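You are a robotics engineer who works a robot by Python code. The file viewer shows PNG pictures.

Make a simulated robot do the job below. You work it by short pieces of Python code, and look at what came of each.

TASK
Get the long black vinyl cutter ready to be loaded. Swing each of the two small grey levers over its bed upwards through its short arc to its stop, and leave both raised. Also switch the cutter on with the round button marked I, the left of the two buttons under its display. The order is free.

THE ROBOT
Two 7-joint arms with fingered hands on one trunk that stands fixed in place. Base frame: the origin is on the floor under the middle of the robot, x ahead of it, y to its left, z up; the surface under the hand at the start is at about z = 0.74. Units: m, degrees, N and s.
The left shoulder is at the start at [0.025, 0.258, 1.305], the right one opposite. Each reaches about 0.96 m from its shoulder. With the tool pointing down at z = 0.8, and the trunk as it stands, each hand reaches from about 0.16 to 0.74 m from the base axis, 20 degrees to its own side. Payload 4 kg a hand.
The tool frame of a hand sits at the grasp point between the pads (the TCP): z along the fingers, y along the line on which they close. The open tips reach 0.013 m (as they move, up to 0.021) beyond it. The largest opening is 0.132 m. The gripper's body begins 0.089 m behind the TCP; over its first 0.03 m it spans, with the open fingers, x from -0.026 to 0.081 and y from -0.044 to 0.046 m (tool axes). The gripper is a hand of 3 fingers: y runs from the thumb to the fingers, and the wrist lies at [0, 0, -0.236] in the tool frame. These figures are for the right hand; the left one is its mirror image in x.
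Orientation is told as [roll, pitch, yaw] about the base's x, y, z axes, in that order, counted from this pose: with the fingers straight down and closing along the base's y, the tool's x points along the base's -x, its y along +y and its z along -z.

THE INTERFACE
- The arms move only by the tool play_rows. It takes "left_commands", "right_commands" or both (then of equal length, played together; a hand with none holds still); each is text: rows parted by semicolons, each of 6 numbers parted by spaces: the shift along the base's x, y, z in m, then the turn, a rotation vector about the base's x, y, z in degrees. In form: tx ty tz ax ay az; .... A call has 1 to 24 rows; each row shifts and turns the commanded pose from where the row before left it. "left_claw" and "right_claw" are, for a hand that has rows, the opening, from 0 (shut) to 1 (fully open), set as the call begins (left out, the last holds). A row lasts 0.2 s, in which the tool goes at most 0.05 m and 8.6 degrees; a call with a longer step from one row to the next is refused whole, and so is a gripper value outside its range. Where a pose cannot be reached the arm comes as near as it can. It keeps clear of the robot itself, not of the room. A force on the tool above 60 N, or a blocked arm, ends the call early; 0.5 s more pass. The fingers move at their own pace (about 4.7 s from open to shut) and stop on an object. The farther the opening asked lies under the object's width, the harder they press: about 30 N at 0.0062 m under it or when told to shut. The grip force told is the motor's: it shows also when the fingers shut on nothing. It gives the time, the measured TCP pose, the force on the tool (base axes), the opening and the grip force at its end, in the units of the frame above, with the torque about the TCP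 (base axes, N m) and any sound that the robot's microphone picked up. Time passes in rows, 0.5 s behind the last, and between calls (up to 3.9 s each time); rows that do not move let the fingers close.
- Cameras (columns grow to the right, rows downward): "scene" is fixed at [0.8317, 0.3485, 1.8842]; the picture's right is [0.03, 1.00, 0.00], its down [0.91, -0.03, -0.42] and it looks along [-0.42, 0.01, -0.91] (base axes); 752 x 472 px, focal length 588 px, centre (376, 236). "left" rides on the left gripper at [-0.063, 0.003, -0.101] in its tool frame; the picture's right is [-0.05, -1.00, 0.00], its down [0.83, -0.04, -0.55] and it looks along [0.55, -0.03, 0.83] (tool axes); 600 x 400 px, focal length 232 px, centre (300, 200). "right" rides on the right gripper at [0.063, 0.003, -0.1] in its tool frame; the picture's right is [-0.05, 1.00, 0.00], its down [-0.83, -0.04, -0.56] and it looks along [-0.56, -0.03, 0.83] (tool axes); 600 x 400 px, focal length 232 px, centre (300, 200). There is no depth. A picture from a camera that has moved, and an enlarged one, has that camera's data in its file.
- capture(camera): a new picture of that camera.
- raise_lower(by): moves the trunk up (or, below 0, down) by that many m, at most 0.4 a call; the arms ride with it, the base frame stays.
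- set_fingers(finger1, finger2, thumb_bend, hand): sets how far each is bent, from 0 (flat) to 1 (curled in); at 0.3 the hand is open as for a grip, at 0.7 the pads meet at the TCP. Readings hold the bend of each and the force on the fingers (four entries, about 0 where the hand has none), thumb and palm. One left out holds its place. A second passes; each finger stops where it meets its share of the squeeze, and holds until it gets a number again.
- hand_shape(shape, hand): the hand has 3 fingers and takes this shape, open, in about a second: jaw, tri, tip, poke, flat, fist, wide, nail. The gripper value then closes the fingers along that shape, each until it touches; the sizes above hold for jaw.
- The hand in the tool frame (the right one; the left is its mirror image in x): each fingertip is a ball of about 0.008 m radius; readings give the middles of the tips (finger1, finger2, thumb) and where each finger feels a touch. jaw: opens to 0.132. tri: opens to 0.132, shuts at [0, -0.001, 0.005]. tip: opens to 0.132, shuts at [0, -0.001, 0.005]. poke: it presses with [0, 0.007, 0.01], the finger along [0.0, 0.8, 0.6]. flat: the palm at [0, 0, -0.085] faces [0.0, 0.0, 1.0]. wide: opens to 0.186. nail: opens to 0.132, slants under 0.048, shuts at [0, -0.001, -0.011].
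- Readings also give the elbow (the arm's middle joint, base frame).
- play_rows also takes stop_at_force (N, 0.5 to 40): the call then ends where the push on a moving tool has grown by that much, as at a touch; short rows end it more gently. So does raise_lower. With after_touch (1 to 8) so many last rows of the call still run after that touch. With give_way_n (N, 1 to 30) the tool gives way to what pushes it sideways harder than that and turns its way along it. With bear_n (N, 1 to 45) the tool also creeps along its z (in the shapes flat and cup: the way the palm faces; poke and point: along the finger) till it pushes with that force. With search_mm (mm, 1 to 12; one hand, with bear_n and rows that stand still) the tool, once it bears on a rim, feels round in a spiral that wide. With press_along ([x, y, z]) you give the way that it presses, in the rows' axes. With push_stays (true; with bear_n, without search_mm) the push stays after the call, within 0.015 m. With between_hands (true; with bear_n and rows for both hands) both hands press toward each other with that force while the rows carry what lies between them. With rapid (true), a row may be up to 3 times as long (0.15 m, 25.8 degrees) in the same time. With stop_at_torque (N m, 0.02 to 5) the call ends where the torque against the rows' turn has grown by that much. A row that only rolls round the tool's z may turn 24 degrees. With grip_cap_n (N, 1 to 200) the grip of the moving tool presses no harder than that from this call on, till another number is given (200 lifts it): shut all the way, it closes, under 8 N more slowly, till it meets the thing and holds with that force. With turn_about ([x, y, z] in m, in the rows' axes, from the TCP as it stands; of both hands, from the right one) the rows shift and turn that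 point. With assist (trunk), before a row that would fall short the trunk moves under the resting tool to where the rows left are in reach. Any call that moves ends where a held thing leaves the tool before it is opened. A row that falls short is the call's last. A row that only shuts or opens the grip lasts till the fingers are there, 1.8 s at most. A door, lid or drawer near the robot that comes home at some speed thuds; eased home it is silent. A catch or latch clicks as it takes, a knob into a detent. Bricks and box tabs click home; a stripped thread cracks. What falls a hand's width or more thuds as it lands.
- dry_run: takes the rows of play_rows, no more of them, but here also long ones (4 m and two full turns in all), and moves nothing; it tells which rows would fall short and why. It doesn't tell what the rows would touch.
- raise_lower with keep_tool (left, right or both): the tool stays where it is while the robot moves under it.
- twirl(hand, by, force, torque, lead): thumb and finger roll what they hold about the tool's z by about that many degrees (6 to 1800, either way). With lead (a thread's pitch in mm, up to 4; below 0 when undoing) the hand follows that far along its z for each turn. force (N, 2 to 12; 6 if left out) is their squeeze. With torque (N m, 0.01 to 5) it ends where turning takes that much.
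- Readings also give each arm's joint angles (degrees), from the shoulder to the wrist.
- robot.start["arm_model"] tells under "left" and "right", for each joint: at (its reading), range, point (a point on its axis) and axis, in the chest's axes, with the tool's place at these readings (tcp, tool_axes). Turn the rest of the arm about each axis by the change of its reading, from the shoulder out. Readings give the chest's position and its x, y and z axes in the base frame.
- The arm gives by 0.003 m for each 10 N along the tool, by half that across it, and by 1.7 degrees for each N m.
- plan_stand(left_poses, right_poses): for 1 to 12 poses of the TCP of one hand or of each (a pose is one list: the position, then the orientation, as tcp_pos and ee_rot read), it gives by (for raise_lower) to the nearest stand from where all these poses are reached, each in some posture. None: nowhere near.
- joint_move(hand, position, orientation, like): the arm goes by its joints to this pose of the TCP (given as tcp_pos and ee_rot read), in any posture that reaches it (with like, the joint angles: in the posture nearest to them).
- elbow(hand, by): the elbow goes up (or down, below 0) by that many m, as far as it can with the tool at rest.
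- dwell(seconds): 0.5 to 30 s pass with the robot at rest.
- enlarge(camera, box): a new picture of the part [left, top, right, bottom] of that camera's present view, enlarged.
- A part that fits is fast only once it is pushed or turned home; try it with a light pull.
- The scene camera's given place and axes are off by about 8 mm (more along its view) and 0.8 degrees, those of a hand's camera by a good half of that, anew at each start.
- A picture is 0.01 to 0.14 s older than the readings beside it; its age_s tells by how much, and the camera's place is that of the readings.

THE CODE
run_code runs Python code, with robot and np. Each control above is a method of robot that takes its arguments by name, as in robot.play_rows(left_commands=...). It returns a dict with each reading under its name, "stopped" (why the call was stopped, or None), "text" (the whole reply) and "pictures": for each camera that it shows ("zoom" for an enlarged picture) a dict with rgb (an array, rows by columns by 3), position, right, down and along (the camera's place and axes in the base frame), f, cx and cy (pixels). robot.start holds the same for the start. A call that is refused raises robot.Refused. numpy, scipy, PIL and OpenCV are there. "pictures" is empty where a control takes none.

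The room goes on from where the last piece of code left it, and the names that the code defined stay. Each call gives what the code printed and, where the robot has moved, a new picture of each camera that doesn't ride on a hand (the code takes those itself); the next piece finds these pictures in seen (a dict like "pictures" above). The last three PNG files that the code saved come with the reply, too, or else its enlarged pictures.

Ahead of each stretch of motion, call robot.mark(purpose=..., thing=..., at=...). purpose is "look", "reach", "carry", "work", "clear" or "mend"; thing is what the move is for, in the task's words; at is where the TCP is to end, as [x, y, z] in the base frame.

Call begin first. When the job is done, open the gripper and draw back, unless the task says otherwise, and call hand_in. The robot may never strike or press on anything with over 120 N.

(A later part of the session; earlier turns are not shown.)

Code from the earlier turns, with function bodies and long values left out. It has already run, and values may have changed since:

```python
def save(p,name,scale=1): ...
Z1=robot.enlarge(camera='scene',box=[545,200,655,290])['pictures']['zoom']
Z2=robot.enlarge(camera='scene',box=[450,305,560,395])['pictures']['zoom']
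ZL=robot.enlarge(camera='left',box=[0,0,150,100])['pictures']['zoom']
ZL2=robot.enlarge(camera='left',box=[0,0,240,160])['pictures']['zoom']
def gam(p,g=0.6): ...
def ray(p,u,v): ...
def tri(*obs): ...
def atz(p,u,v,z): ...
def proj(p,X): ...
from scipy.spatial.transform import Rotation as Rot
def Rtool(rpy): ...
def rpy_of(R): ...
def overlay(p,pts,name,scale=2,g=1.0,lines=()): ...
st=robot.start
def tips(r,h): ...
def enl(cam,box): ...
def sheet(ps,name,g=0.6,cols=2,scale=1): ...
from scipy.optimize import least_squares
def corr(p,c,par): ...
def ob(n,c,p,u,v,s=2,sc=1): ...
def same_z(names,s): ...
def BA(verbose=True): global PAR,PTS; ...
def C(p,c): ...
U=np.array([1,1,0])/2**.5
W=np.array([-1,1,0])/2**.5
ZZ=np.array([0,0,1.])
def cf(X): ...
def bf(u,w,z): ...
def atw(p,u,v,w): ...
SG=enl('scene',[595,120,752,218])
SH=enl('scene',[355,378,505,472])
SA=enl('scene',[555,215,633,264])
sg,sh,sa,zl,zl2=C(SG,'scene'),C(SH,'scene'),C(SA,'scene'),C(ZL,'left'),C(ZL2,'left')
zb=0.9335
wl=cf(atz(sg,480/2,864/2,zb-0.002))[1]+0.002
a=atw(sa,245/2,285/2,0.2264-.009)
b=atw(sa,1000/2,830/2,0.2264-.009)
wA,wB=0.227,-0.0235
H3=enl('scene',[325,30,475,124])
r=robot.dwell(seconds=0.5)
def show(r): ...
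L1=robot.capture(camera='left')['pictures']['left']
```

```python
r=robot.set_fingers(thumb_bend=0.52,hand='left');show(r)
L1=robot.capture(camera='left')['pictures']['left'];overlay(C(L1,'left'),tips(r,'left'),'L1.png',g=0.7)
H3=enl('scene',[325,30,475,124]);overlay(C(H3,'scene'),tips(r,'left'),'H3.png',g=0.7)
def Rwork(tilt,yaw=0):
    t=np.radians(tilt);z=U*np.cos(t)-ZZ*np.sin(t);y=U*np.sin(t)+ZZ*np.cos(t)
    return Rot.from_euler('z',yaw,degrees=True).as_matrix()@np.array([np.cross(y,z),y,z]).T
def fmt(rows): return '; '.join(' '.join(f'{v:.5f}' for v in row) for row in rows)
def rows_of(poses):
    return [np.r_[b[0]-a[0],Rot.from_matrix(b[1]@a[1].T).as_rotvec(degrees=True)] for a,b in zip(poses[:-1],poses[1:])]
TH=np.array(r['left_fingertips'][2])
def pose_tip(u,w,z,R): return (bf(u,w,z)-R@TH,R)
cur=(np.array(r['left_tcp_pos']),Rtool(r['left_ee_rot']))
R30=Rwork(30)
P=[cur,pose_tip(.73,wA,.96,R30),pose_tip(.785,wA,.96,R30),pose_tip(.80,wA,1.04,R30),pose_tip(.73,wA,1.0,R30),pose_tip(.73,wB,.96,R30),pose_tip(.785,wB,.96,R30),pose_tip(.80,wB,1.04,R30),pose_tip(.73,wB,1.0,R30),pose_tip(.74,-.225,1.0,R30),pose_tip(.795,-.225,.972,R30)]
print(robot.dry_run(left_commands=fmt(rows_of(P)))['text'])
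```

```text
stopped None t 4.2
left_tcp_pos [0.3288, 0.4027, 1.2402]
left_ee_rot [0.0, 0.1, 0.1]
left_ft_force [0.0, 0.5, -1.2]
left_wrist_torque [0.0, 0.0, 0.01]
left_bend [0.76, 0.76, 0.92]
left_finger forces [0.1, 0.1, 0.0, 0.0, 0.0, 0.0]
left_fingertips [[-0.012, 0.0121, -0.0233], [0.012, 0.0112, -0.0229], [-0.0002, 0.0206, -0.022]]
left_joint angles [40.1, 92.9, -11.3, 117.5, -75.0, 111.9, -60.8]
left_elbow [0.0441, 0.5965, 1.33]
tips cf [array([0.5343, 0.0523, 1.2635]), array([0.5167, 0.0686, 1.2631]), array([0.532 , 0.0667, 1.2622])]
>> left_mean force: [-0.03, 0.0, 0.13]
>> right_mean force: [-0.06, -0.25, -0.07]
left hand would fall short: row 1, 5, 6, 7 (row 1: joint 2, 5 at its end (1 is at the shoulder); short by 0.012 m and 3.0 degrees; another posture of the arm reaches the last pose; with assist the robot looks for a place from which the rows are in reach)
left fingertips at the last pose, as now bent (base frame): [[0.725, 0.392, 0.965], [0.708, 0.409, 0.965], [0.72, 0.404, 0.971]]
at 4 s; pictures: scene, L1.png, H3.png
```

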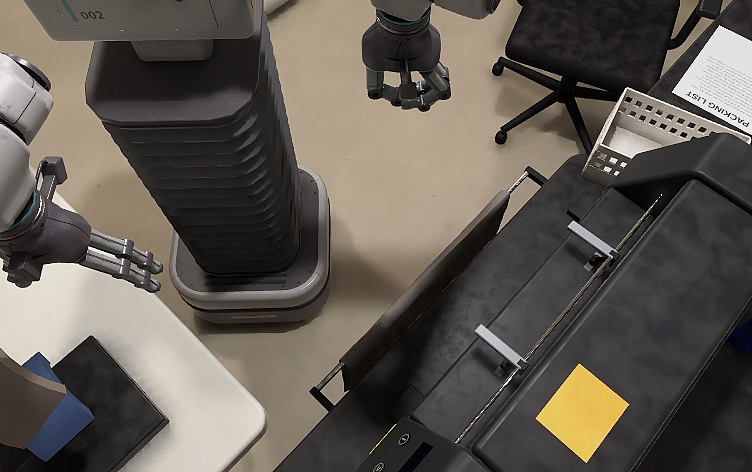

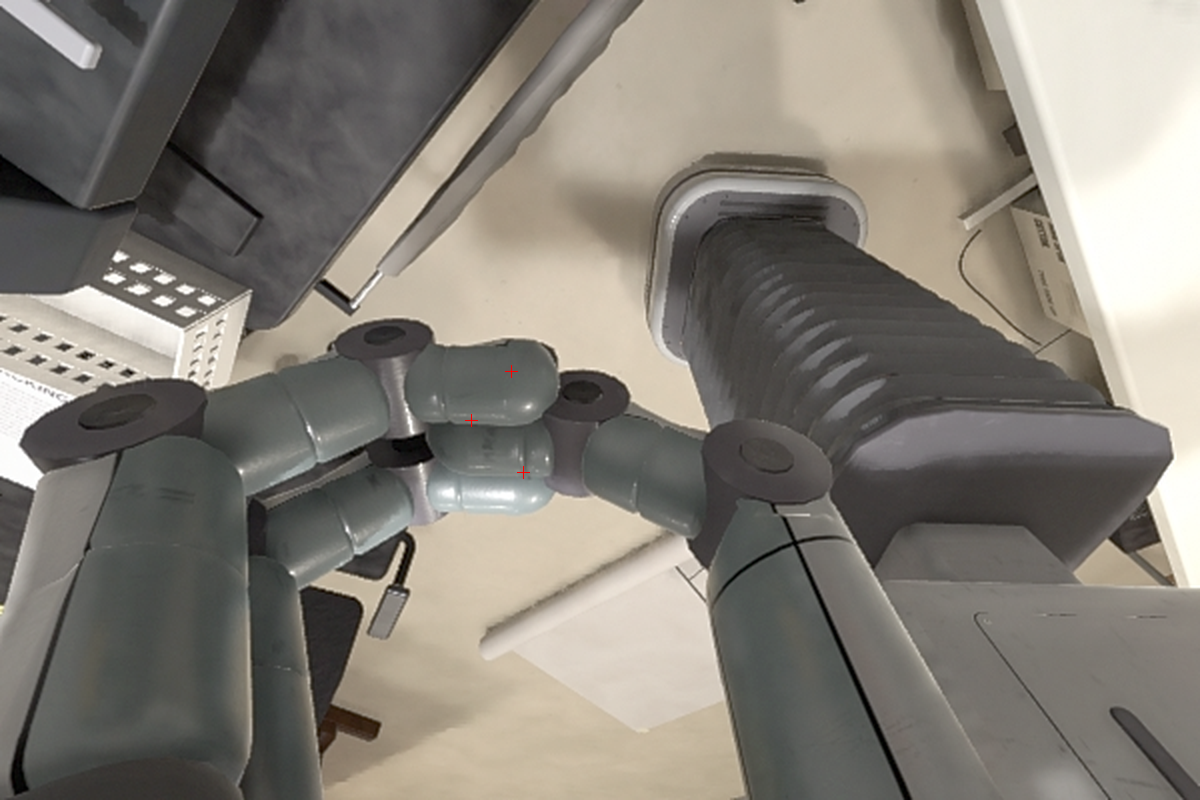

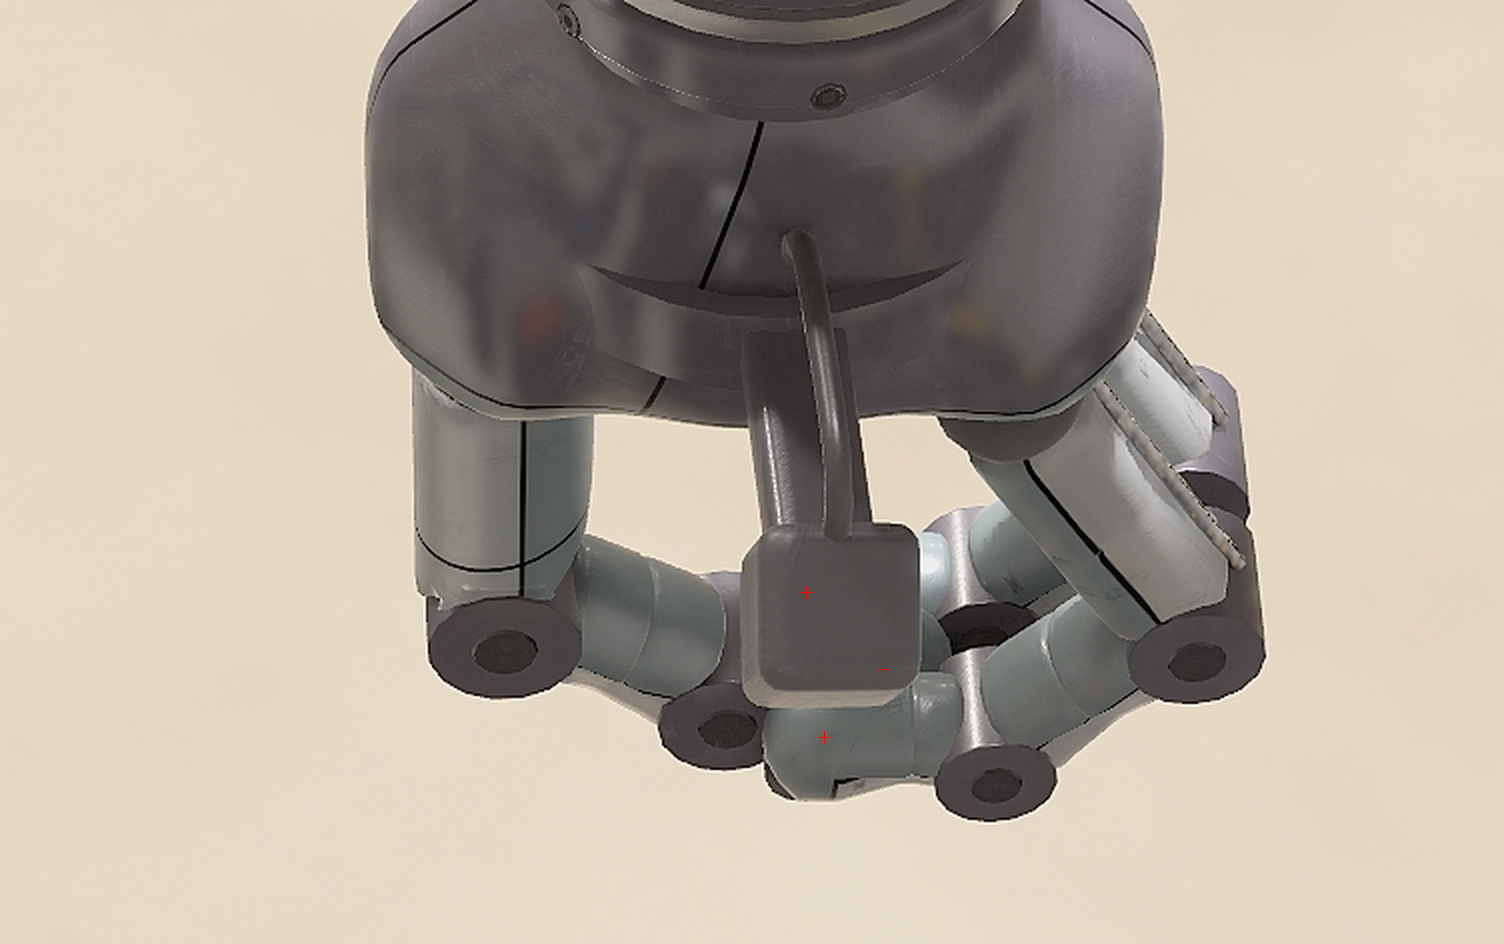

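```python
AM=st['arm_model']['left']
def fk(q,rr=st):
    T=np.eye(4);pts=[]
    for i in range(7):
        a=np.array(AM['axis'][i]);p=np.array(AM['point'][i])
        pts.append((T@np.r_[p,1])[:3])
        Ri=Rot.from_rotvec(a/np.linalg.norm(a)*np.radians(q[i]-AM['at'][i])).as_matrix()
        Ti=np.eye(4);Ti[:3,:3]=Ri;Ti[:3,3]=p-Ri@p;T=T@Ti
    Rc=np.array(rr['chest axes']).T;pc=np.array(rr['chest position'])
    return pc+Rc@(T@np.r_[AM['tcp'],1])[:3],Rc@T[:3,:3]@np.array(AM['tool_axes']).T,[pc+Rc@p for p in pts]
print(fk(r['left_joint angles'])[:2])
lo,hi=np.array(AM['range']).T
def ik(pose,q0):
    def f(q):
        p,R,_=fk(q);return np.r_[(p-pose[0])*1000,Rot.from_matrix(R@pose[1].T).as_rotvec(degrees=True)*3,(q-q0)*0.02]
    s=least_squares(f,np.clip(q0,lo+1.1,hi-1.1),bounds=(lo+1,hi-1));return s.x,np.linalg.norm(s.fun[:6])
def interp(a,b,s): return (a[0]+(b[0]-a[0])*s,Rot.from_rotvec(Rot.from_matrix(b[1]@a[1].T).as_rotvec()*s).as_matrix()@a[1])
TH=np.array([0,-0.04,0.012])
def Rw(tilt,roll,yaw=0): return Rwork(tilt,yaw)@Rot.from_euler('z',roll,degrees=True).as_matrix()
def plan(R): return [cur,pose_tip(.74,wA,.96,R),pose_tip(.785,wA,.96,R),pose_tip(.80,wA,1.04,R),pose_tip(.74,wA,1.0,R),pose_tip(.74,wB,.96,R),pose_tip(.785,wB,.96,R),pose_tip(.80,wB,1.04,R),pose_tip(.74,wB,1.0,R),pose_tip(.75,-.225,1.0,R),pose_tip(.795,-.225,.972,R)]
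for tilt,roll in ((30,0),(40,0),(30,-45),(30,-90),(20,-90),(20,-60)):
    R=Rw(tilt,roll);P=plan(R);print(tilt,roll,'y axis',cf(R[:,1]))
    print(robot.dry_run(left_commands=fmt(rows_of(P)))['text'].split('\n')[0])
    q=np.array(r['left_joint angles'])
    for i,(a,b) in enumerate(zip(P[:-1],P[1:])):
        for s in np.linspace(0,1,6 if i==0 else 3)[1:]: q,e=ik(interp(a,b,s),q)
        if i in(0,2,4,9): print('  ',i,q.round(0),round(e,1),cf(fk(q)[2][3]))
```

```text
(array([0.3247, 0.4003, 1.2419]), array([[-1.0001, -0.0003,  0.0004],
       [-0.0003,  1.    , -0.0005],
       [-0.0004, -0.0006, -1.0001]]))
30 0 y axis [0.5   0.    0.866]
every row is in reach
   0 [ 113.  126. -122.  121. -163.   47. -111.] 0.3 [0.2895 0.4844 1.2247]
   2 [ 113.  120. -111.  113. -147.   49. -123.] 0.0 [0.3259 0.4759 1.242 ]
   4 [  92.   75. -109.  113. -161.   76.  -77.] 0.0 [0.5086 0.3098 1.2923]
   9 [  88.   42. -101.   76. -152.   74.  -83.] 0.0 [0.5366 0.1165 1.2769]
40 0 y axis [ 0.6428 -0.      0.766 ]
every row is in reach
   0 [  43.  114.  -71.  116. -148.   39.  -86.] 0.0 [0.3829 0.4379 1.3955]
   2 [  40.  116.  -59.  105. -126.   36. -108.] 0.0 [0.3804 0.4339 1.411 ]
   4 [  53.   77.  -61.  109. -151.   74.  -94.] 0.0 [0.493  0.3307 1.2487]
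   9 [  66.   42.  -62.   74. -159.   78. -105.] 0.0 [0.5226 0.135  1.1971]
30 -45 y axis [0.3536 0.7071 0.6124]
left hand would fall short: row 5, 10 (row 5: joint 5 at its end (1 is at the shoulder); short by 0.164 m and 0.0 degrees; another posture of the arm reaches the last pose; with assist the robot looks for a place from which the rows are in reach)
   0 [ 111.  130. -121.  120. -163.   43.  -67.] 0.1 [0.2671 0.49   1.2254]
   2 [ 109.  123. -109.  112. -146.   45.  -79.] 0.0 [0.3062 0.4841 1.2475]
   4 [  89.   80. -108.  116. -163.   75.  -32.] 0.3 [0.496  0.3339 1.2889]
   9 [  87.   46. -100.   82. -154.   75.  -36.] 0.0 [0.539  0.1441 1.272 ]
30 -90 y axis [0. 1. 0.]
left hand would fall short: row 5, 6 (row 5: joint 2, 5 at its end (1 is at the shoulder); short by 0.181 m and 0.0 degrees; another posture of the arm reaches the last pose; with assist the robot looks for a place from which the rows are in reach)
   0 [ 122.  140. -127.  119. -163.   40.  -35.] 0.1 [0.223  0.4774 1.1691]
   2 [ 121.  130. -117.  113. -148.   45.  -42.] 0.0 [0.2765 0.4801 1.1981]
   4 [ -51.  146.    5.  114. -149.   63.   62.] 0.0 [0.5078 0.1228 1.4449]
   9 [ -65.  146.   33.   86. -134.   57.   31.] 21.5 [0.5218 0.0918 1.3905]
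20 -90 y axis [-0.  1.  0.]
left hand would fall short: row 1, 2, 4, 5, 6, 7, 8, 9, 10 (row 1: joint 2, 5 at its end (1 is at the shoulder); short by 0.037 m and 8.0 degrees; another posture of the arm reaches the last pose; with assist the robot looks for a place from which the rows are in reach)
   0 [ 125.  146. -128.  117. -163.   31.  -42.] 19.6 [0.1967 0.4661 1.1437]
   2 [ 137.  144. -124.  116. -161.   39.  -50.] 0.0 [0.2335 0.444  1.1106]
   4 [ 151.  146. -146.  123. -162.   46.  -53.] 75.8 [0.2597 0.3945 1.0588]
   9 [ 166.  146. -146.  115. -136.   51.  -78.] 222.8 [0.3071 0.3472 1.0362]
20 -60 y axis [0.171  0.866  0.4698]
left hand would fall short: row 1, 2, 4, 5, 6, 7, 8, 9, 10 (row 1: joint 2, 5 at its end (1 is at the shoulder); short by 0.032 m and 6.0 degrees; another posture of the arm reaches the last pose; with assist the robot looks for a place from which the rows are in reach)
   0 [ 127.  146. -127.  119. -163.   33.  -72.] 15.8 [0.1998 0.4633 1.1386]
   2 [ 139.  143. -123.  116. -159.   42.  -83.] 0.0 [0.2435 0.4411 1.1085]
   4 [ 115.   63. -146.  114. -163.   82.    5.] 13.9 [0.5264 0.2549 1.3461]
   9 [ 100.   37. -129.   83. -153.   76.   -0.] 0.0 [0.5325 0.0911 1.3236]
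at 4 s; pictures: scene
```

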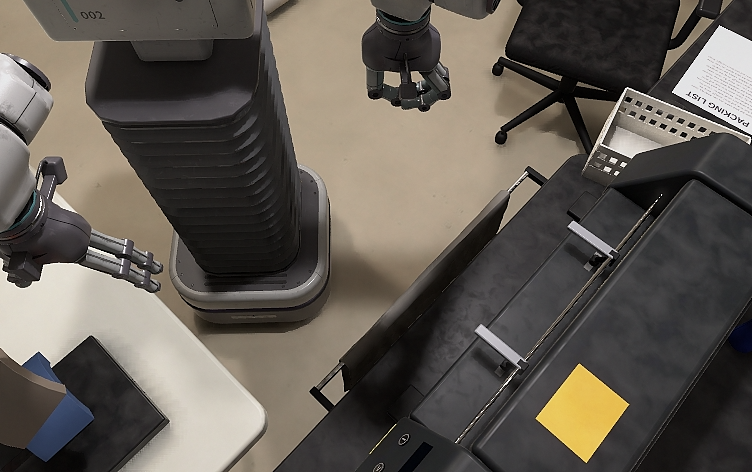

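```python
R40=Rwork(40)
TH=np.array([0,-0.035,0.010])
def pose_of(r): return (np.array(r['left_tcp_pos']),Rtool(r['left_ee_rot']))
def ease(n): 
    s=np.linspace(0,1,n+1);return s*s*(3-2*s)
cur=pose_of(r);goal=pose_tip(.725,wA,.962,R40)
rows=rows_of([interp(cur,goal,s) for s in ease(15)])
print(robot.dry_run(left_commands=fmt(rows))['text'])
robot.mark(purpose='reach',thing='left grey lever',at=[float(v) for v in goal[0]])
r=robot.play_rows(left_commands=fmt(rows));show(r);CMD=goal
print(goal[0],rpy_of(goal[1]),r['pictures'].keys())
L2=robot.capture(camera='left')['pictures']['left'];overlay(C(L2,'left'),tips(r,'left')+[PTS['A_tip'],bf(.856,wA-.01,.985)],'L2.png',g=0.7)
```

```text
every row is in reach
left fingertips at the last pose, as now bent (base frame): [[0.363, 0.669, 1.019], [0.346, 0.686, 1.019], [0.359, 0.682, 1.025]]
stopped None t 7.6
left_tcp_pos [0.3623, 0.6847, 0.9941]
left_ee_rot [49.9, -0.1, -45.3]
left_ft_force [-0.2, 0.1, -0.3]
left_wrist_torque [0.02, -0.03, -0.02]
left_bend [0.76, 0.76, 0.92]
left_finger forces [0.1, 0.1, 0.1, 0.1, 0.1, 0.0]
left_fingertips [[-0.012, 0.0121, -0.0233], [0.012, 0.0112, -0.0229], [-0.0002, 0.0206, -0.022]]
left_joint angles [43.3, 115.8, -72.3, 119.4, -151.5, 40.0, -82.4]
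left_elbow [-0.0481, 0.5746, 1.405]
tips cf [array([0.7302, 0.2161, 1.0184]), array([0.7301, 0.2401, 1.0174]), array([0.7368, 0.2278, 1.024 ])]
>> left joints allow a turn about the tool's z of: [120.0, -320.0]
[0.3626 0.6837 0.9952] [ 50.   0. -45.] dict_keys([])
at 8 s; pictures: scene, L2.png
```

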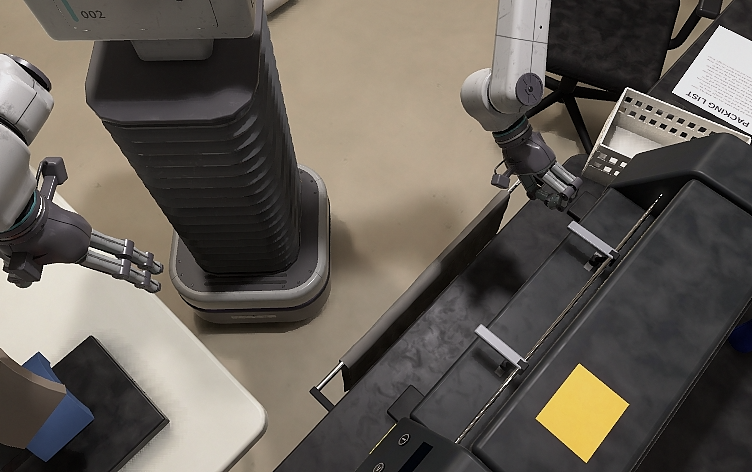

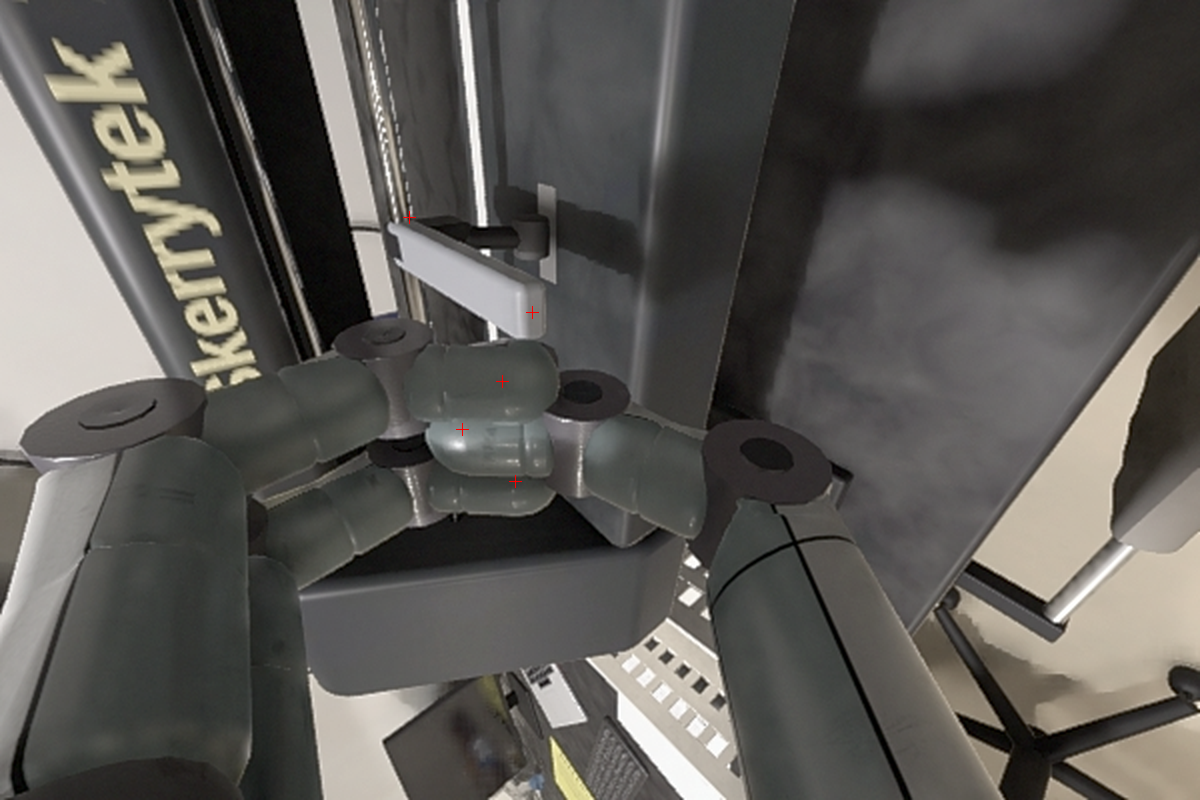

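```python
LZ2=enl('left',[170,80,320,180]);save(gam(LZ2,0.7),'LZ2.png',2)
robot.mark(purpose='mend',thing='left grey lever',at=[float(v) for v in CMD[0]])
r=robot.hand_shape(shape='jaw',hand='left');show(r)
L3=robot.capture(camera='left')['pictures']['left'];overlay(C(L3,'left'),tips(r,'left')+[PTS['A_tip'],bf(.856,wA-.01,.985)],'L3.png',g=0.7)
```

```text
stopped None t 8.5
left_tcp_pos [0.3623, 0.6844, 0.9941]
left_ee_rot [49.9, -0.1, -45.3]
left_ft_force [-0.1, -0.4, -0.7]
left_wrist_torque [-0.01, 0.02, 0.0]
left_bend [0.3, 0.3, 0.31]
left_finger forces [0.0, 0.0, 0.0, 0.0, 0.0, 0.1]
left_fingertips [[-0.0119, 0.0723, 0.0056], [0.0118, 0.0725, 0.0061], [-0.0001, -0.0708, 0.0056]]
left_joint angles [43.3, 115.8, -72.3, 119.4, -151.4, 40.1, -82.5]
left_elbow [-0.0464, 0.577, 1.4016]
tips cf [array([0.7909, 0.2157, 1.0458]), array([0.7916, 0.2394, 1.0456]), array([0.6988, 0.2278, 0.9363])]
at 8 s; pictures: scene, LZ2.png, L3.png
```

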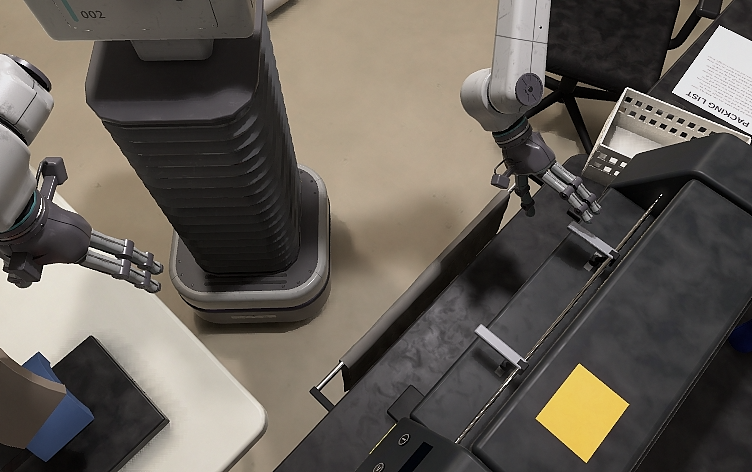

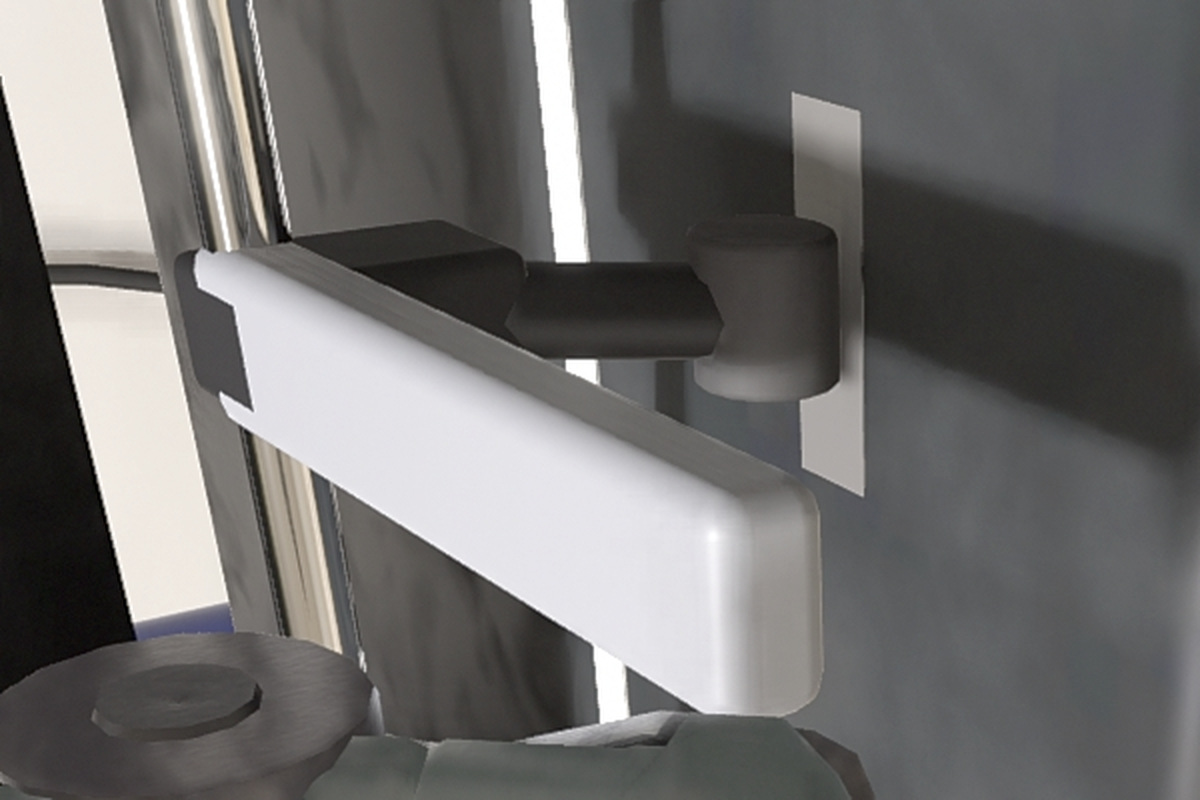

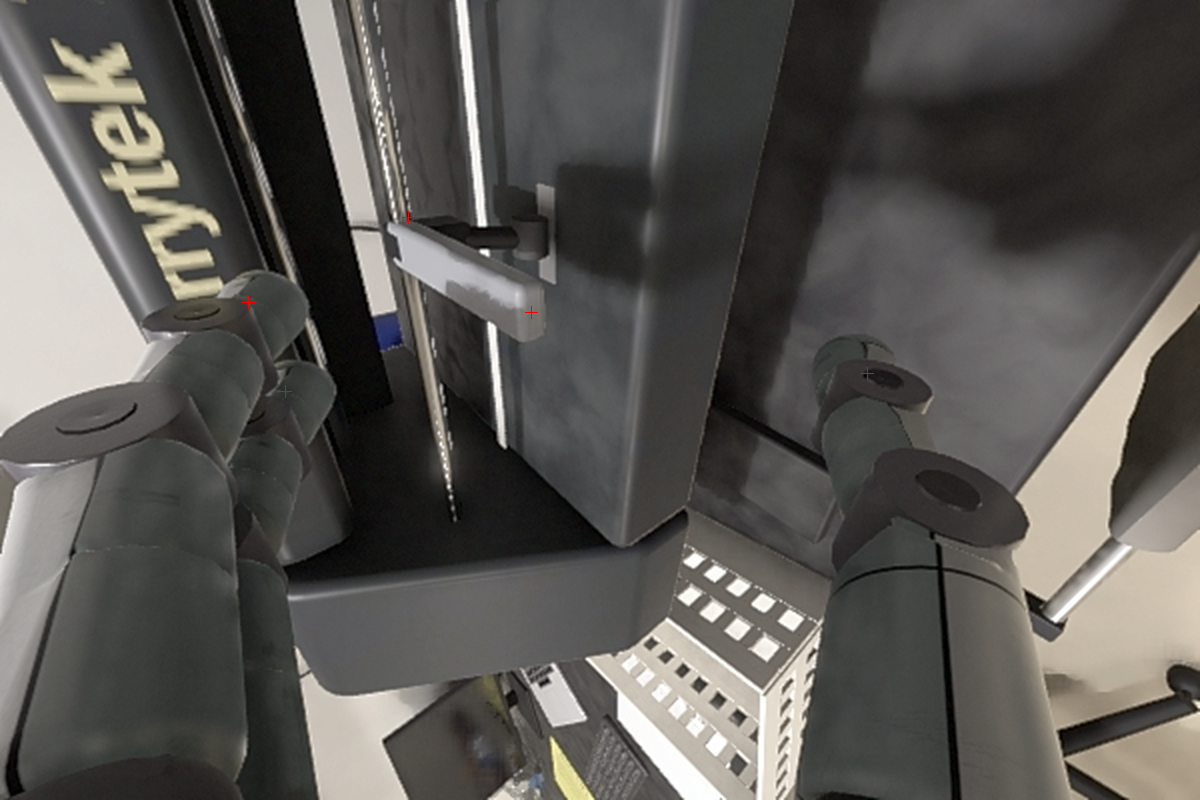

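```python
ob('blk1','scene',SA,1038,741,2,2);ob('blk1','left',LZ2,233,305,3,2)
ob('blk2','scene',SA,1101,665,2,2);ob('blk2','left',LZ2,254,411,3,2)
ob('g1','scene',SA,797,709,2,2);ob('g1','left',LZ2,864,496,3,2);ob('g1','left',ZL,203,17,2,2)
ob('g2','scene',SA,906,792,2,2);ob('g2','left',LZ2,802,466,3,2)
ob('g3','scene',Z1,289,351,2);ob('g3','left',LZ2,860,111,3,2)
ob('g4','scene',Z1,319,375,2);ob('g4','left',LZ2,792,93,3,2)
ob('A_tip','left',LZ2,735,612,4,2)
BA(False)
for n in ('A_tip','blk1','blk2','g1','g2','g3','g4'): print(n,cf(PTS[n]))
lz=C(LZ2,'left');wA=cf(PTS['blk1']+PTS['blk2'])[1]/2
print('wA',wA)
for n,q in dict(tip_low=(800,482),low_back=(300,244),rod=(255,246)).items(): print(n,atw(lz,q[0]/2,q[1]/2,wA-.009))
for n,q in dict(top_tip=(700,705),top_back=(232,418)).items(): print(n,atw(lz,q[0]/2,q[1]/2,wA+.008))
z2=C(Z2,'scene');zt=PTS['blk1'][2]
print('B',cf(atz(z2,437,306,zt)),cf(atz(z2,457,282,zt)),cf(atz(z2,233,122,PTS['A_tip'][2])))
```

```text
[[ 0.0047 -0.0039  0.0079  0.7407  0.3837 -0.1869]
 [ 0.0043  0.0019  0.011  -0.1767 -0.0594  0.3994]
 [ 0.0038  0.0054  0.0091 -0.2323  0.1253 -0.0724]]
[[0.0016 0.0027 0.0015 0.1951 0.1056 0.0808]
 [0.0006 0.0006 0.0008 0.1989 0.1641 0.0878]
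 [0.0008 0.0008 0.0008 0.2193 0.1858 0.1639]] cost 12.713252548049685
A_tip [0.7722 0.2256 0.9873]
blk1 [0.8498 0.2216 0.9924]
blk2 [0.8497 0.2314 0.9924]
g1 [0.833  0.2463 0.9333]
g2 [0.8449 0.2462 0.9332]
g3 [0.8328 0.2065 0.9333]
g4 [0.845  0.2064 0.9331]
wA 0.22651672084863253
tip_low [0.7722 0.2175 0.982 ]
low_back [0.8525 0.2175 0.9843]
rod [0.8536 0.2175 0.9881]
top_tip [0.7769 0.2345 0.9881]
top_back [0.8587 0.2345 0.9916]
B [ 0.8493 -0.0289  0.9924] [ 0.8493 -0.0194  0.9924] [ 0.7715 -0.0247  0.9873]
at 8 s; pictures: none, as the robot has not moved
```

```python
wB=-0.0242;HU,HZ=0.856,0.987
TH=np.array([0,-0.032,0.009])
goal=pose_tip(.783,wA-0.0005,.961,R40)
rows=rows_of([interp(CMD,goal,s) for s in ease(15)])
robot.mark(purpose='reach',thing='left grey lever',at=[float(v) for v in goal[0]])
r=robot.play_rows(left_commands=fmt(rows),left_claw=0.35);show(r);CMD=goal;print(goal[0],r['left_gripper_width'])
L4=robot.capture(camera='left')['pictures']['left'];overlay(C(L4,'left'),tips(r,'left')+[PTS['A_tip'],bf(HU,wA-.01,HZ)],'L4.png',g=0.7)
save(gam(enl('scene',[520,170,660,290]),0.8),'S4.png',2)
```

```text
stopped None t 13.6
left_tcp_pos [0.4025, 0.7247, 0.9907]
left_ee_rot [49.9, -0.1, -45.3]
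left_ft_force [0.7, -1.0, -0.5]
left_wrist_torque [0.0, 0.01, -0.02]
left_bend [0.56, 0.56, 0.56]
left_finger forces [0.0, 0.1, 0.0, 0.0, 0.0, 0.0]
left_fingertips [[-0.012, 0.0314, 0.0055], [0.0117, 0.0313, 0.0051], [0.0001, -0.0325, 0.0043]]
left_joint angles [40.4, 110.1, -67.6, 107.7, -145.0, 36.2, -90.6]
left_elbow [-0.0198, 0.5854, 1.3852]
tips cf [array([0.8214, 0.2157, 1.0112]), array([0.8212, 0.2394, 1.0113]), array([0.7794, 0.228 , 0.9631])]
>> left joints allow a turn about the tool's z of: [130.0, -330.0]
[0.4035 0.7232 0.9913] 0.046
at 14 s; pictures: scene, L4.png, S4.png
```

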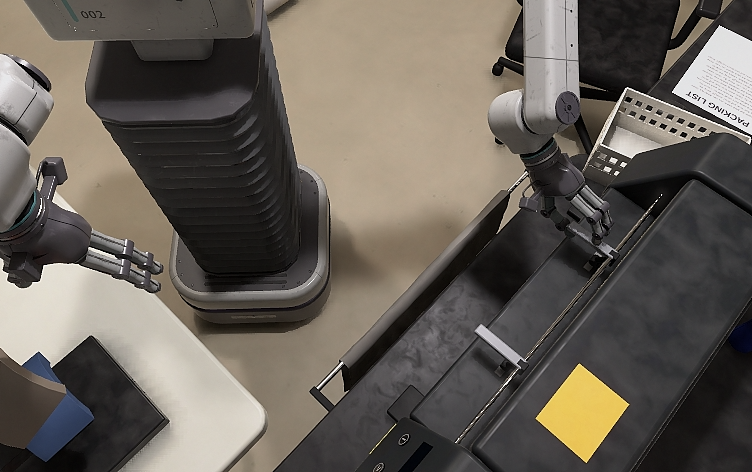

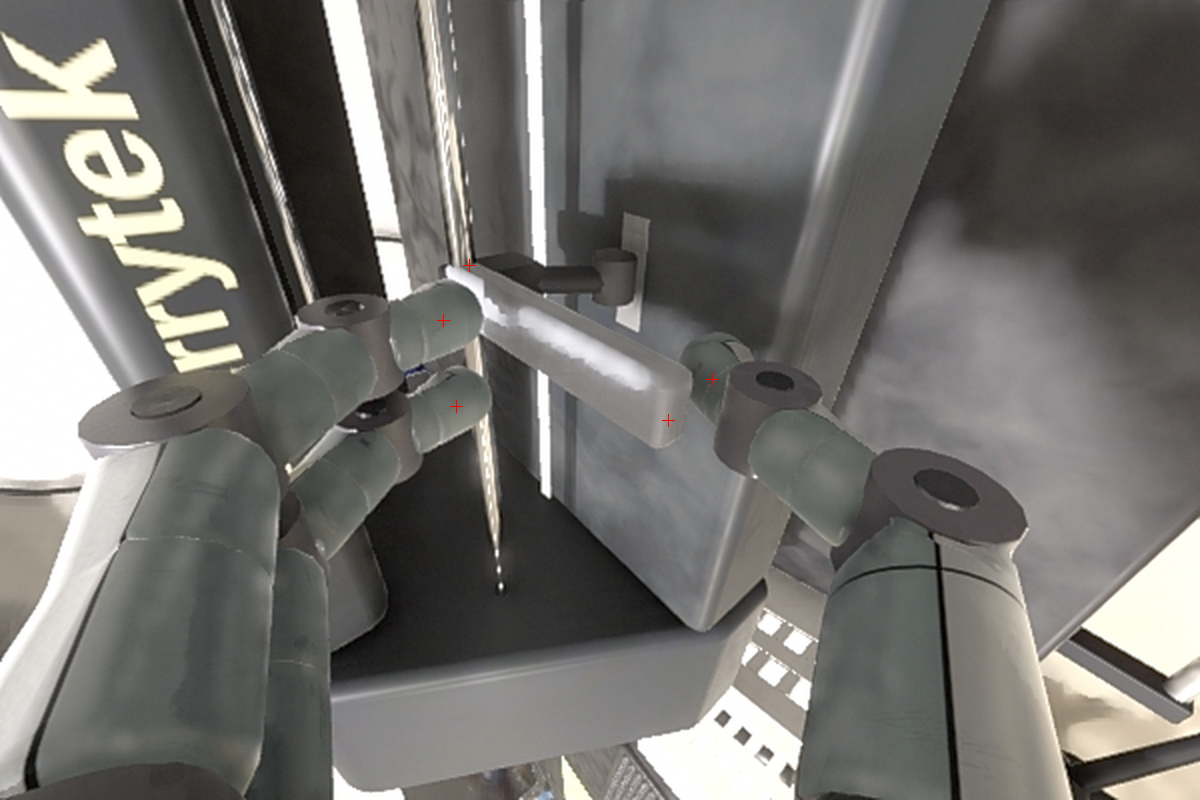

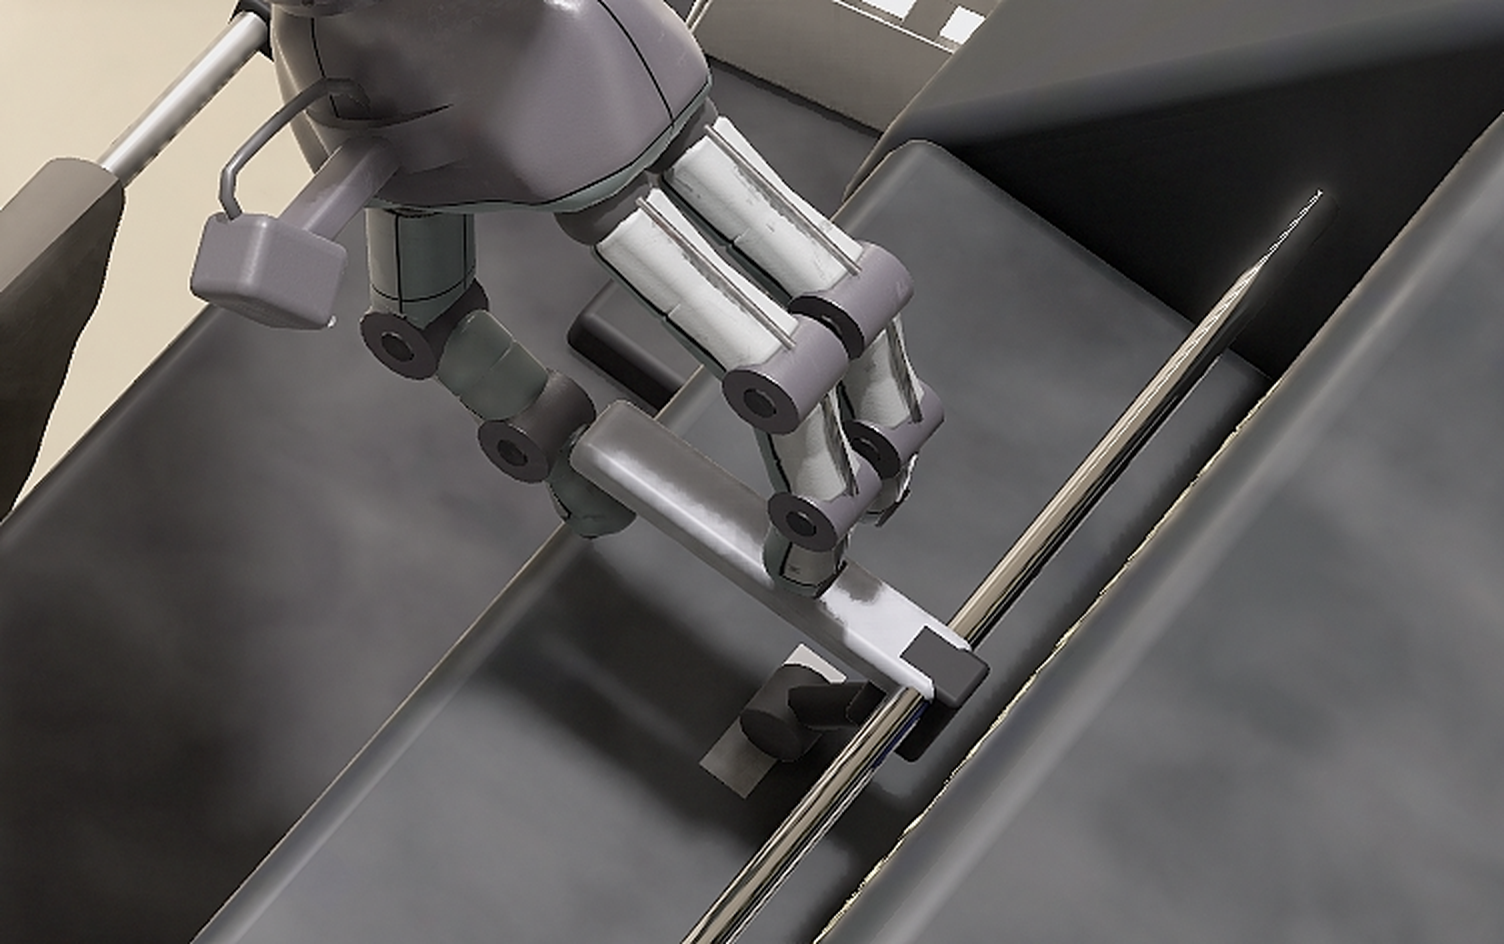

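```python
TH=np.array([0,-0.0325,0.0043])
def arc(w,th,rho=0.071):
    t=np.radians(th);return pose_tip(HU-rho*np.cos(t)-.014*np.sin(t),w,HZ+rho*np.sin(t)-.014*np.cos(t),R40)
P=[CMD]+[arc(wA-0.0015,a) for a in np.arange(-3,58,4)]
rows=rows_of(P)
print(robot.dry_run(left_commands=fmt(rows))['text'])
robot.mark(purpose='work',thing='left grey lever',at=[float(v) for v in arc(wA,40)[0]])
r=robot.play_rows(left_commands=fmt(rows),stop_at_force=7);show(r)
L5=robot.capture(camera='left')['pictures']['left']
def levlines(w,angs): return [(bf(HU,w,HZ),bf(HU-.085*np.cos(np.radians(a)),w,HZ+.085*np.sin(np.radians(a)))) for a in angs]
overlay(C(L5,'left'),tips(r,'left'),'L5.png',g=0.7,lines=levlines(wA-.01,range(0,61,10)))
S5=enl('scene',[520,170,660,290]);overlay(C(S5,'scene'),[],'S5.png',g=0.8,lines=levlines(wA-.01,range(0,61,10)))
```

```text
every row is in reach
left fingertips at the last pose, as now bent (base frame): [[0.447, 0.751, 1.087], [0.431, 0.768, 1.087], [0.41, 0.73, 1.039]]
stopped stopped in row 16 (left hand): the force on the tool changed by as much as was asked; the commanded pose now lies on the row's line, as far along as the tool got t 17.4
left_tcp_pos [0.4142, 0.7349, 1.0542]
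left_ee_rot [49.7, -0.1, -45.3]
left_ft_force [-2.5, -4.0, -6.0]
left_wrist_torque [0.0, -0.03, 0.0]
left_bend [0.56, 0.56, 0.54]
left_finger forces [0.1, 0.0, 0.1, 0.0, 7.3, 0.1]
left_fingertips [[-0.012, 0.0314, 0.0055], [0.0117, 0.0313, 0.0051], [0.0, -0.0347, 0.0056]]
left_joint angles [40.0, 114.8, -61.3, 106.3, -130.6, 35.5, -103.6]
left_elbow [-0.0369, 0.576, 1.4087]
tips cf [array([0.837 , 0.2147, 1.0746]), array([0.8367, 0.2384, 1.0748]), array([0.7944, 0.2268, 1.0241])]
>> left_touch: [-, -, [0.0002, -0.0287, 0.0037]]
>> left joints allow a turn about the tool's z of: [140.0, -300.0]
>> stopped in row 16 (left hand): the force on the tool changed by as much as was asked; the commanded pose now lies on the row's line, as far along as the tool got
at 17 s; pictures: scene, L5.png, S5.png
```

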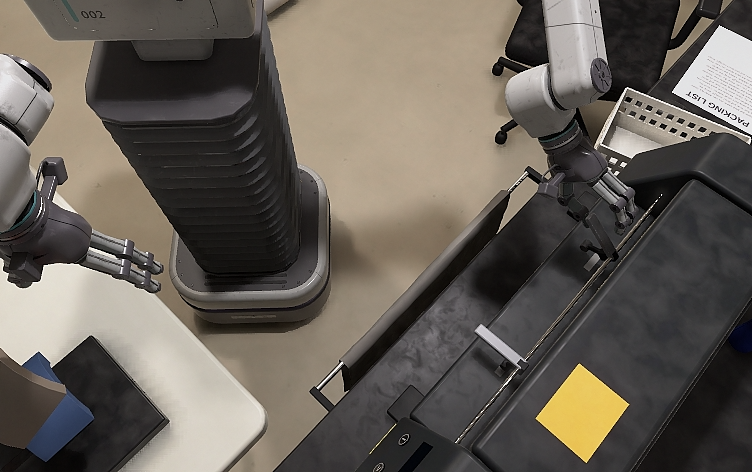

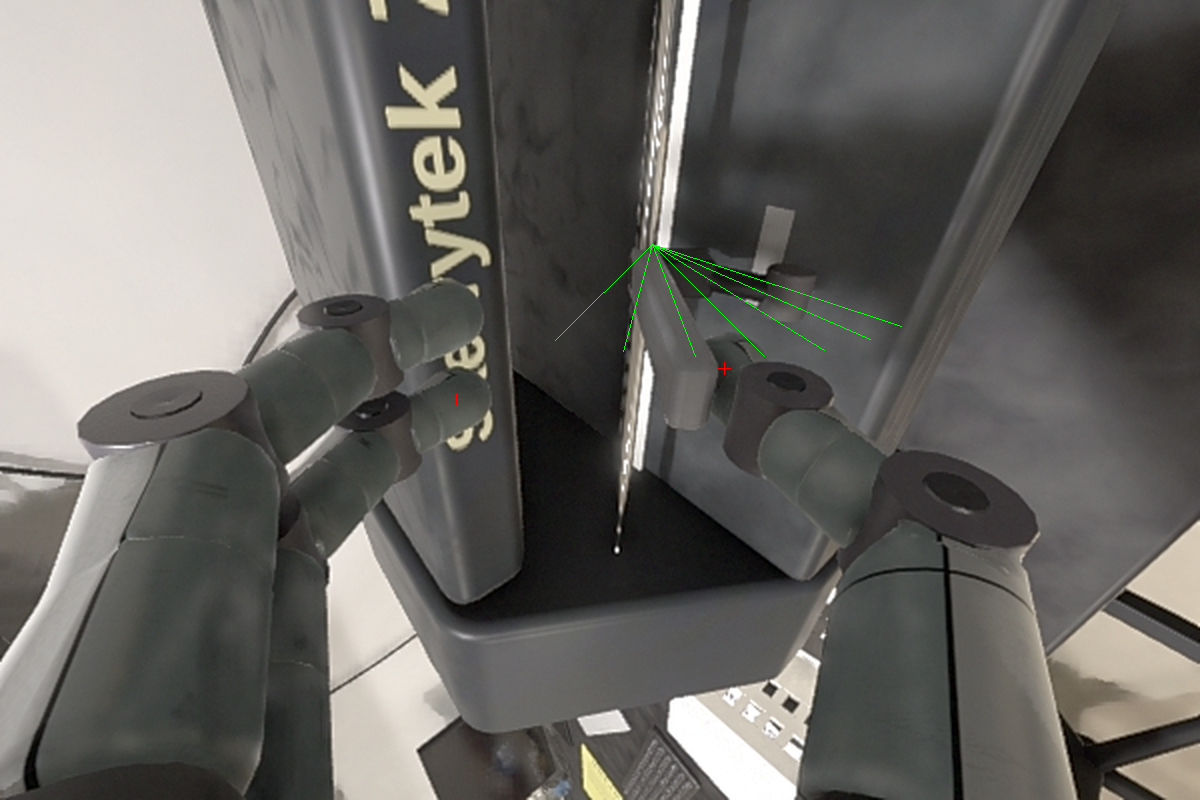

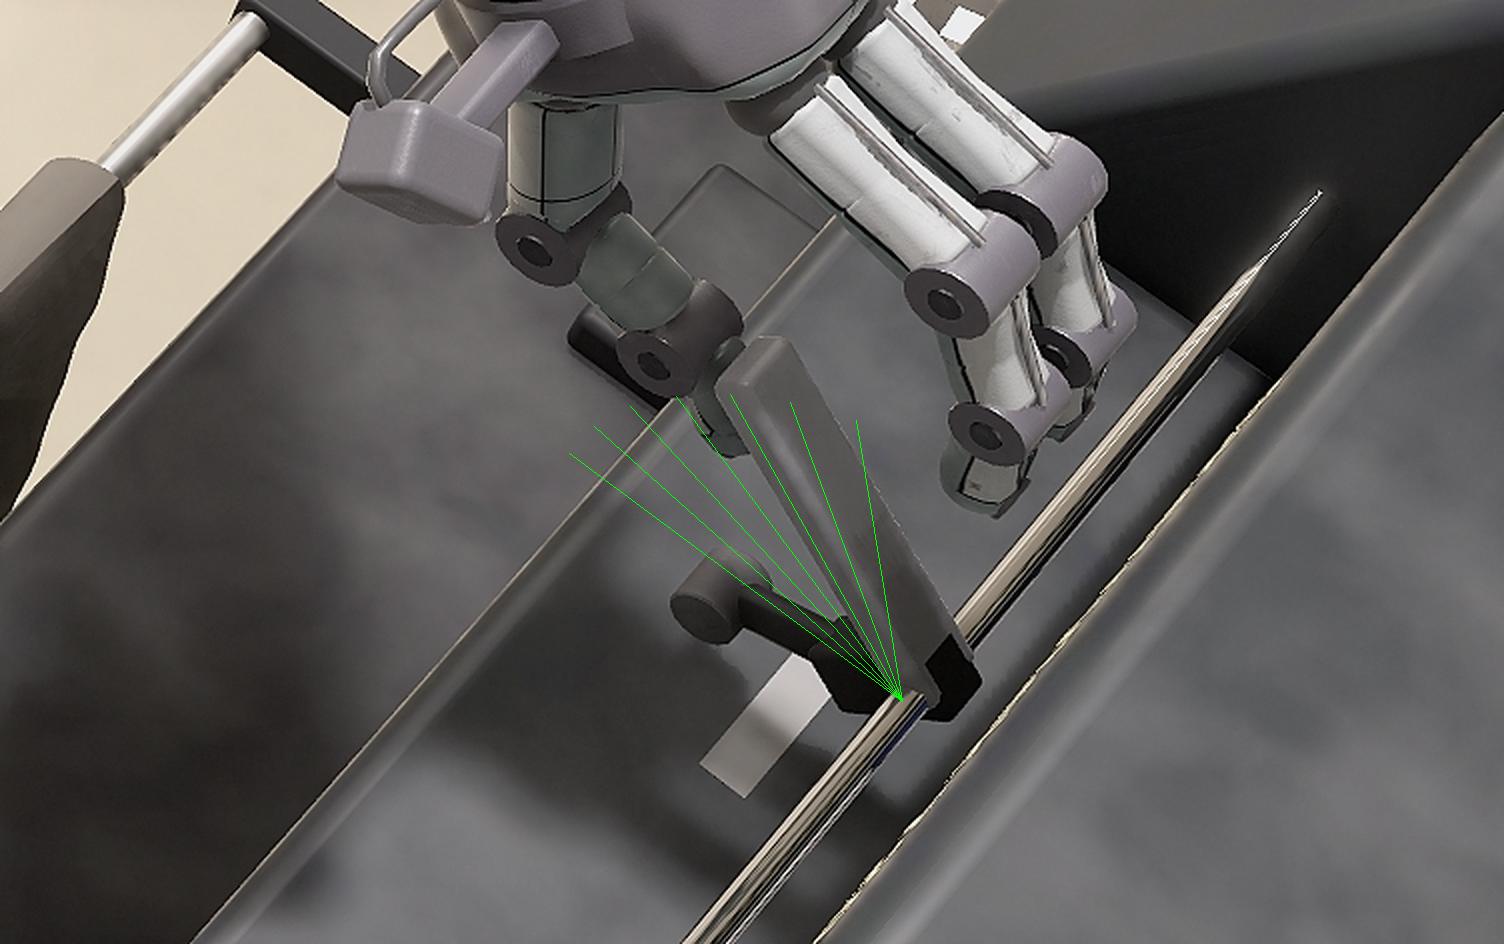

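```python
from scipy.interpolate import CubicSpline
def tip_of(pose): return cf(pose[0]+pose[1]@TH)
def spline(way,n):
    way=np.array(way);d=np.r_[0,np.cumsum(np.linalg.norm(np.diff(way,axis=0),axis=1))]
    return CubicSpline(d/d[-1],way,bc_type='natural')(ease(n))
# commanded pose: nearest point of the last row's line
def on_line(a,b,p):
    d=b-a;s=(p-a)@d/(d@d);return a+s*d,s
c,s=on_line(P[-2][0],P[-1][0],np.array(r['left_tcp_pos']));print(cf(c),s,cf(r['left_tcp_pos']))
CMD=(np.array(r['left_tcp_pos'])-W*0.0015+ZZ*0.0006,R40)
t0=tip_of(CMD);print(t0)
pts=spline([t0,(0.768,wA-.008,1.025),(0.745,0.15,1.005),(0.738,0.04,0.970),(0.752,wB+.002,0.961)],14)
print(pts)
Pn=[pose_tip(*p,R40) for p in pts];rows=rows_of(Pn)
print(robot.dry_run(left_commands=fmt(rows))['text'])
```

```text
[0.8119 0.225  1.0548] -2.2282572246681456 [0.8125 0.2268 1.0542]
[0.7949 0.2253 1.0271]
[[ 0.7949  0.2253  1.0271]
 [ 0.7906  0.2247  1.0269]
 [ 0.7788  0.2225  1.0262]
 [ 0.764   0.2158  1.0242]
 [ 0.7527  0.199   1.0195]
 [ 0.7471  0.1723  1.0118]
 [ 0.7441  0.141   1.0021]
 [ 0.7406  0.111   0.9917]
 [ 0.7376  0.0829  0.9821]
 [ 0.7368  0.0567  0.9741]
 [ 0.7391  0.0322  0.9684]
 [ 0.7434  0.0105  0.9649]
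 [ 0.7478 -0.0068  0.9627]
 [ 0.7509 -0.0181  0.9615]
 [ 0.752  -0.0222  0.961 ]]
every row is in reach
left fingertips at the last pose, as now bent (base frame): [[0.586, 0.539, 1.011], [0.569, 0.556, 1.011], [0.547, 0.517, 0.961]]
at 17 s; pictures: scene
```

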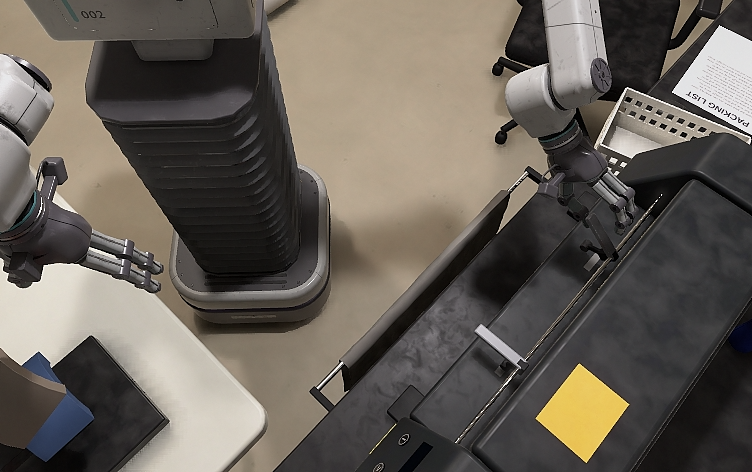

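```python
robot.mark(purpose='reach',thing='right grey lever',at=[float(v) for v in Pn[-1][0]])
r=robot.play_rows(left_commands=fmt(rows));show(r);CMD=Pn[-1];print(CMD[0])
L6=robot.capture(camera='left')['pictures']['left']
overlay(C(L6,'left'),tips(r,'left')+[bf(.7715,wB,.9873)],'L6.png',g=0.7,lines=levlines(wB-.01,[0]))
S6=enl('scene',[520,170,660,290]);overlay(C(S6,'scene'),[],'S6.png',g=0.8,lines=levlines(wA-.01,range(0,61,10)))
```

```text
stopped None t 20.8
left_tcp_pos [0.5598, 0.5303, 0.9909]
left_ee_rot [49.8, -0.1, -45.3]
left_ft_force [0.6, -1.4, -0.4]
left_wrist_torque [0.02, -0.01, 0.04]
left_bend [0.56, 0.56, 0.56]
left_finger forces [0.0, 0.0, 0.0, 0.0, 0.1, 0.0]
left_fingertips [[-0.012, 0.0314, 0.0055], [0.0117, 0.0313, 0.0051], [-0.0001, -0.0319, 0.0037]]
left_joint angles [44.5, 76.0, -52.1, 107.0, -152.5, 73.0, -96.8]
left_elbow [0.1084, 0.584, 1.2372]
tips cf [array([ 0.7952, -0.033 ,  1.0114]), array([ 0.795 , -0.0093,  1.0115]), array([ 0.7531, -0.0209,  0.9641])]
>> left joints allow a turn about the tool's z of: [80.0, -280.0]
[0.5599 0.5285 0.9887]
at 21 s; pictures: scene, L6.png, S6.png
```

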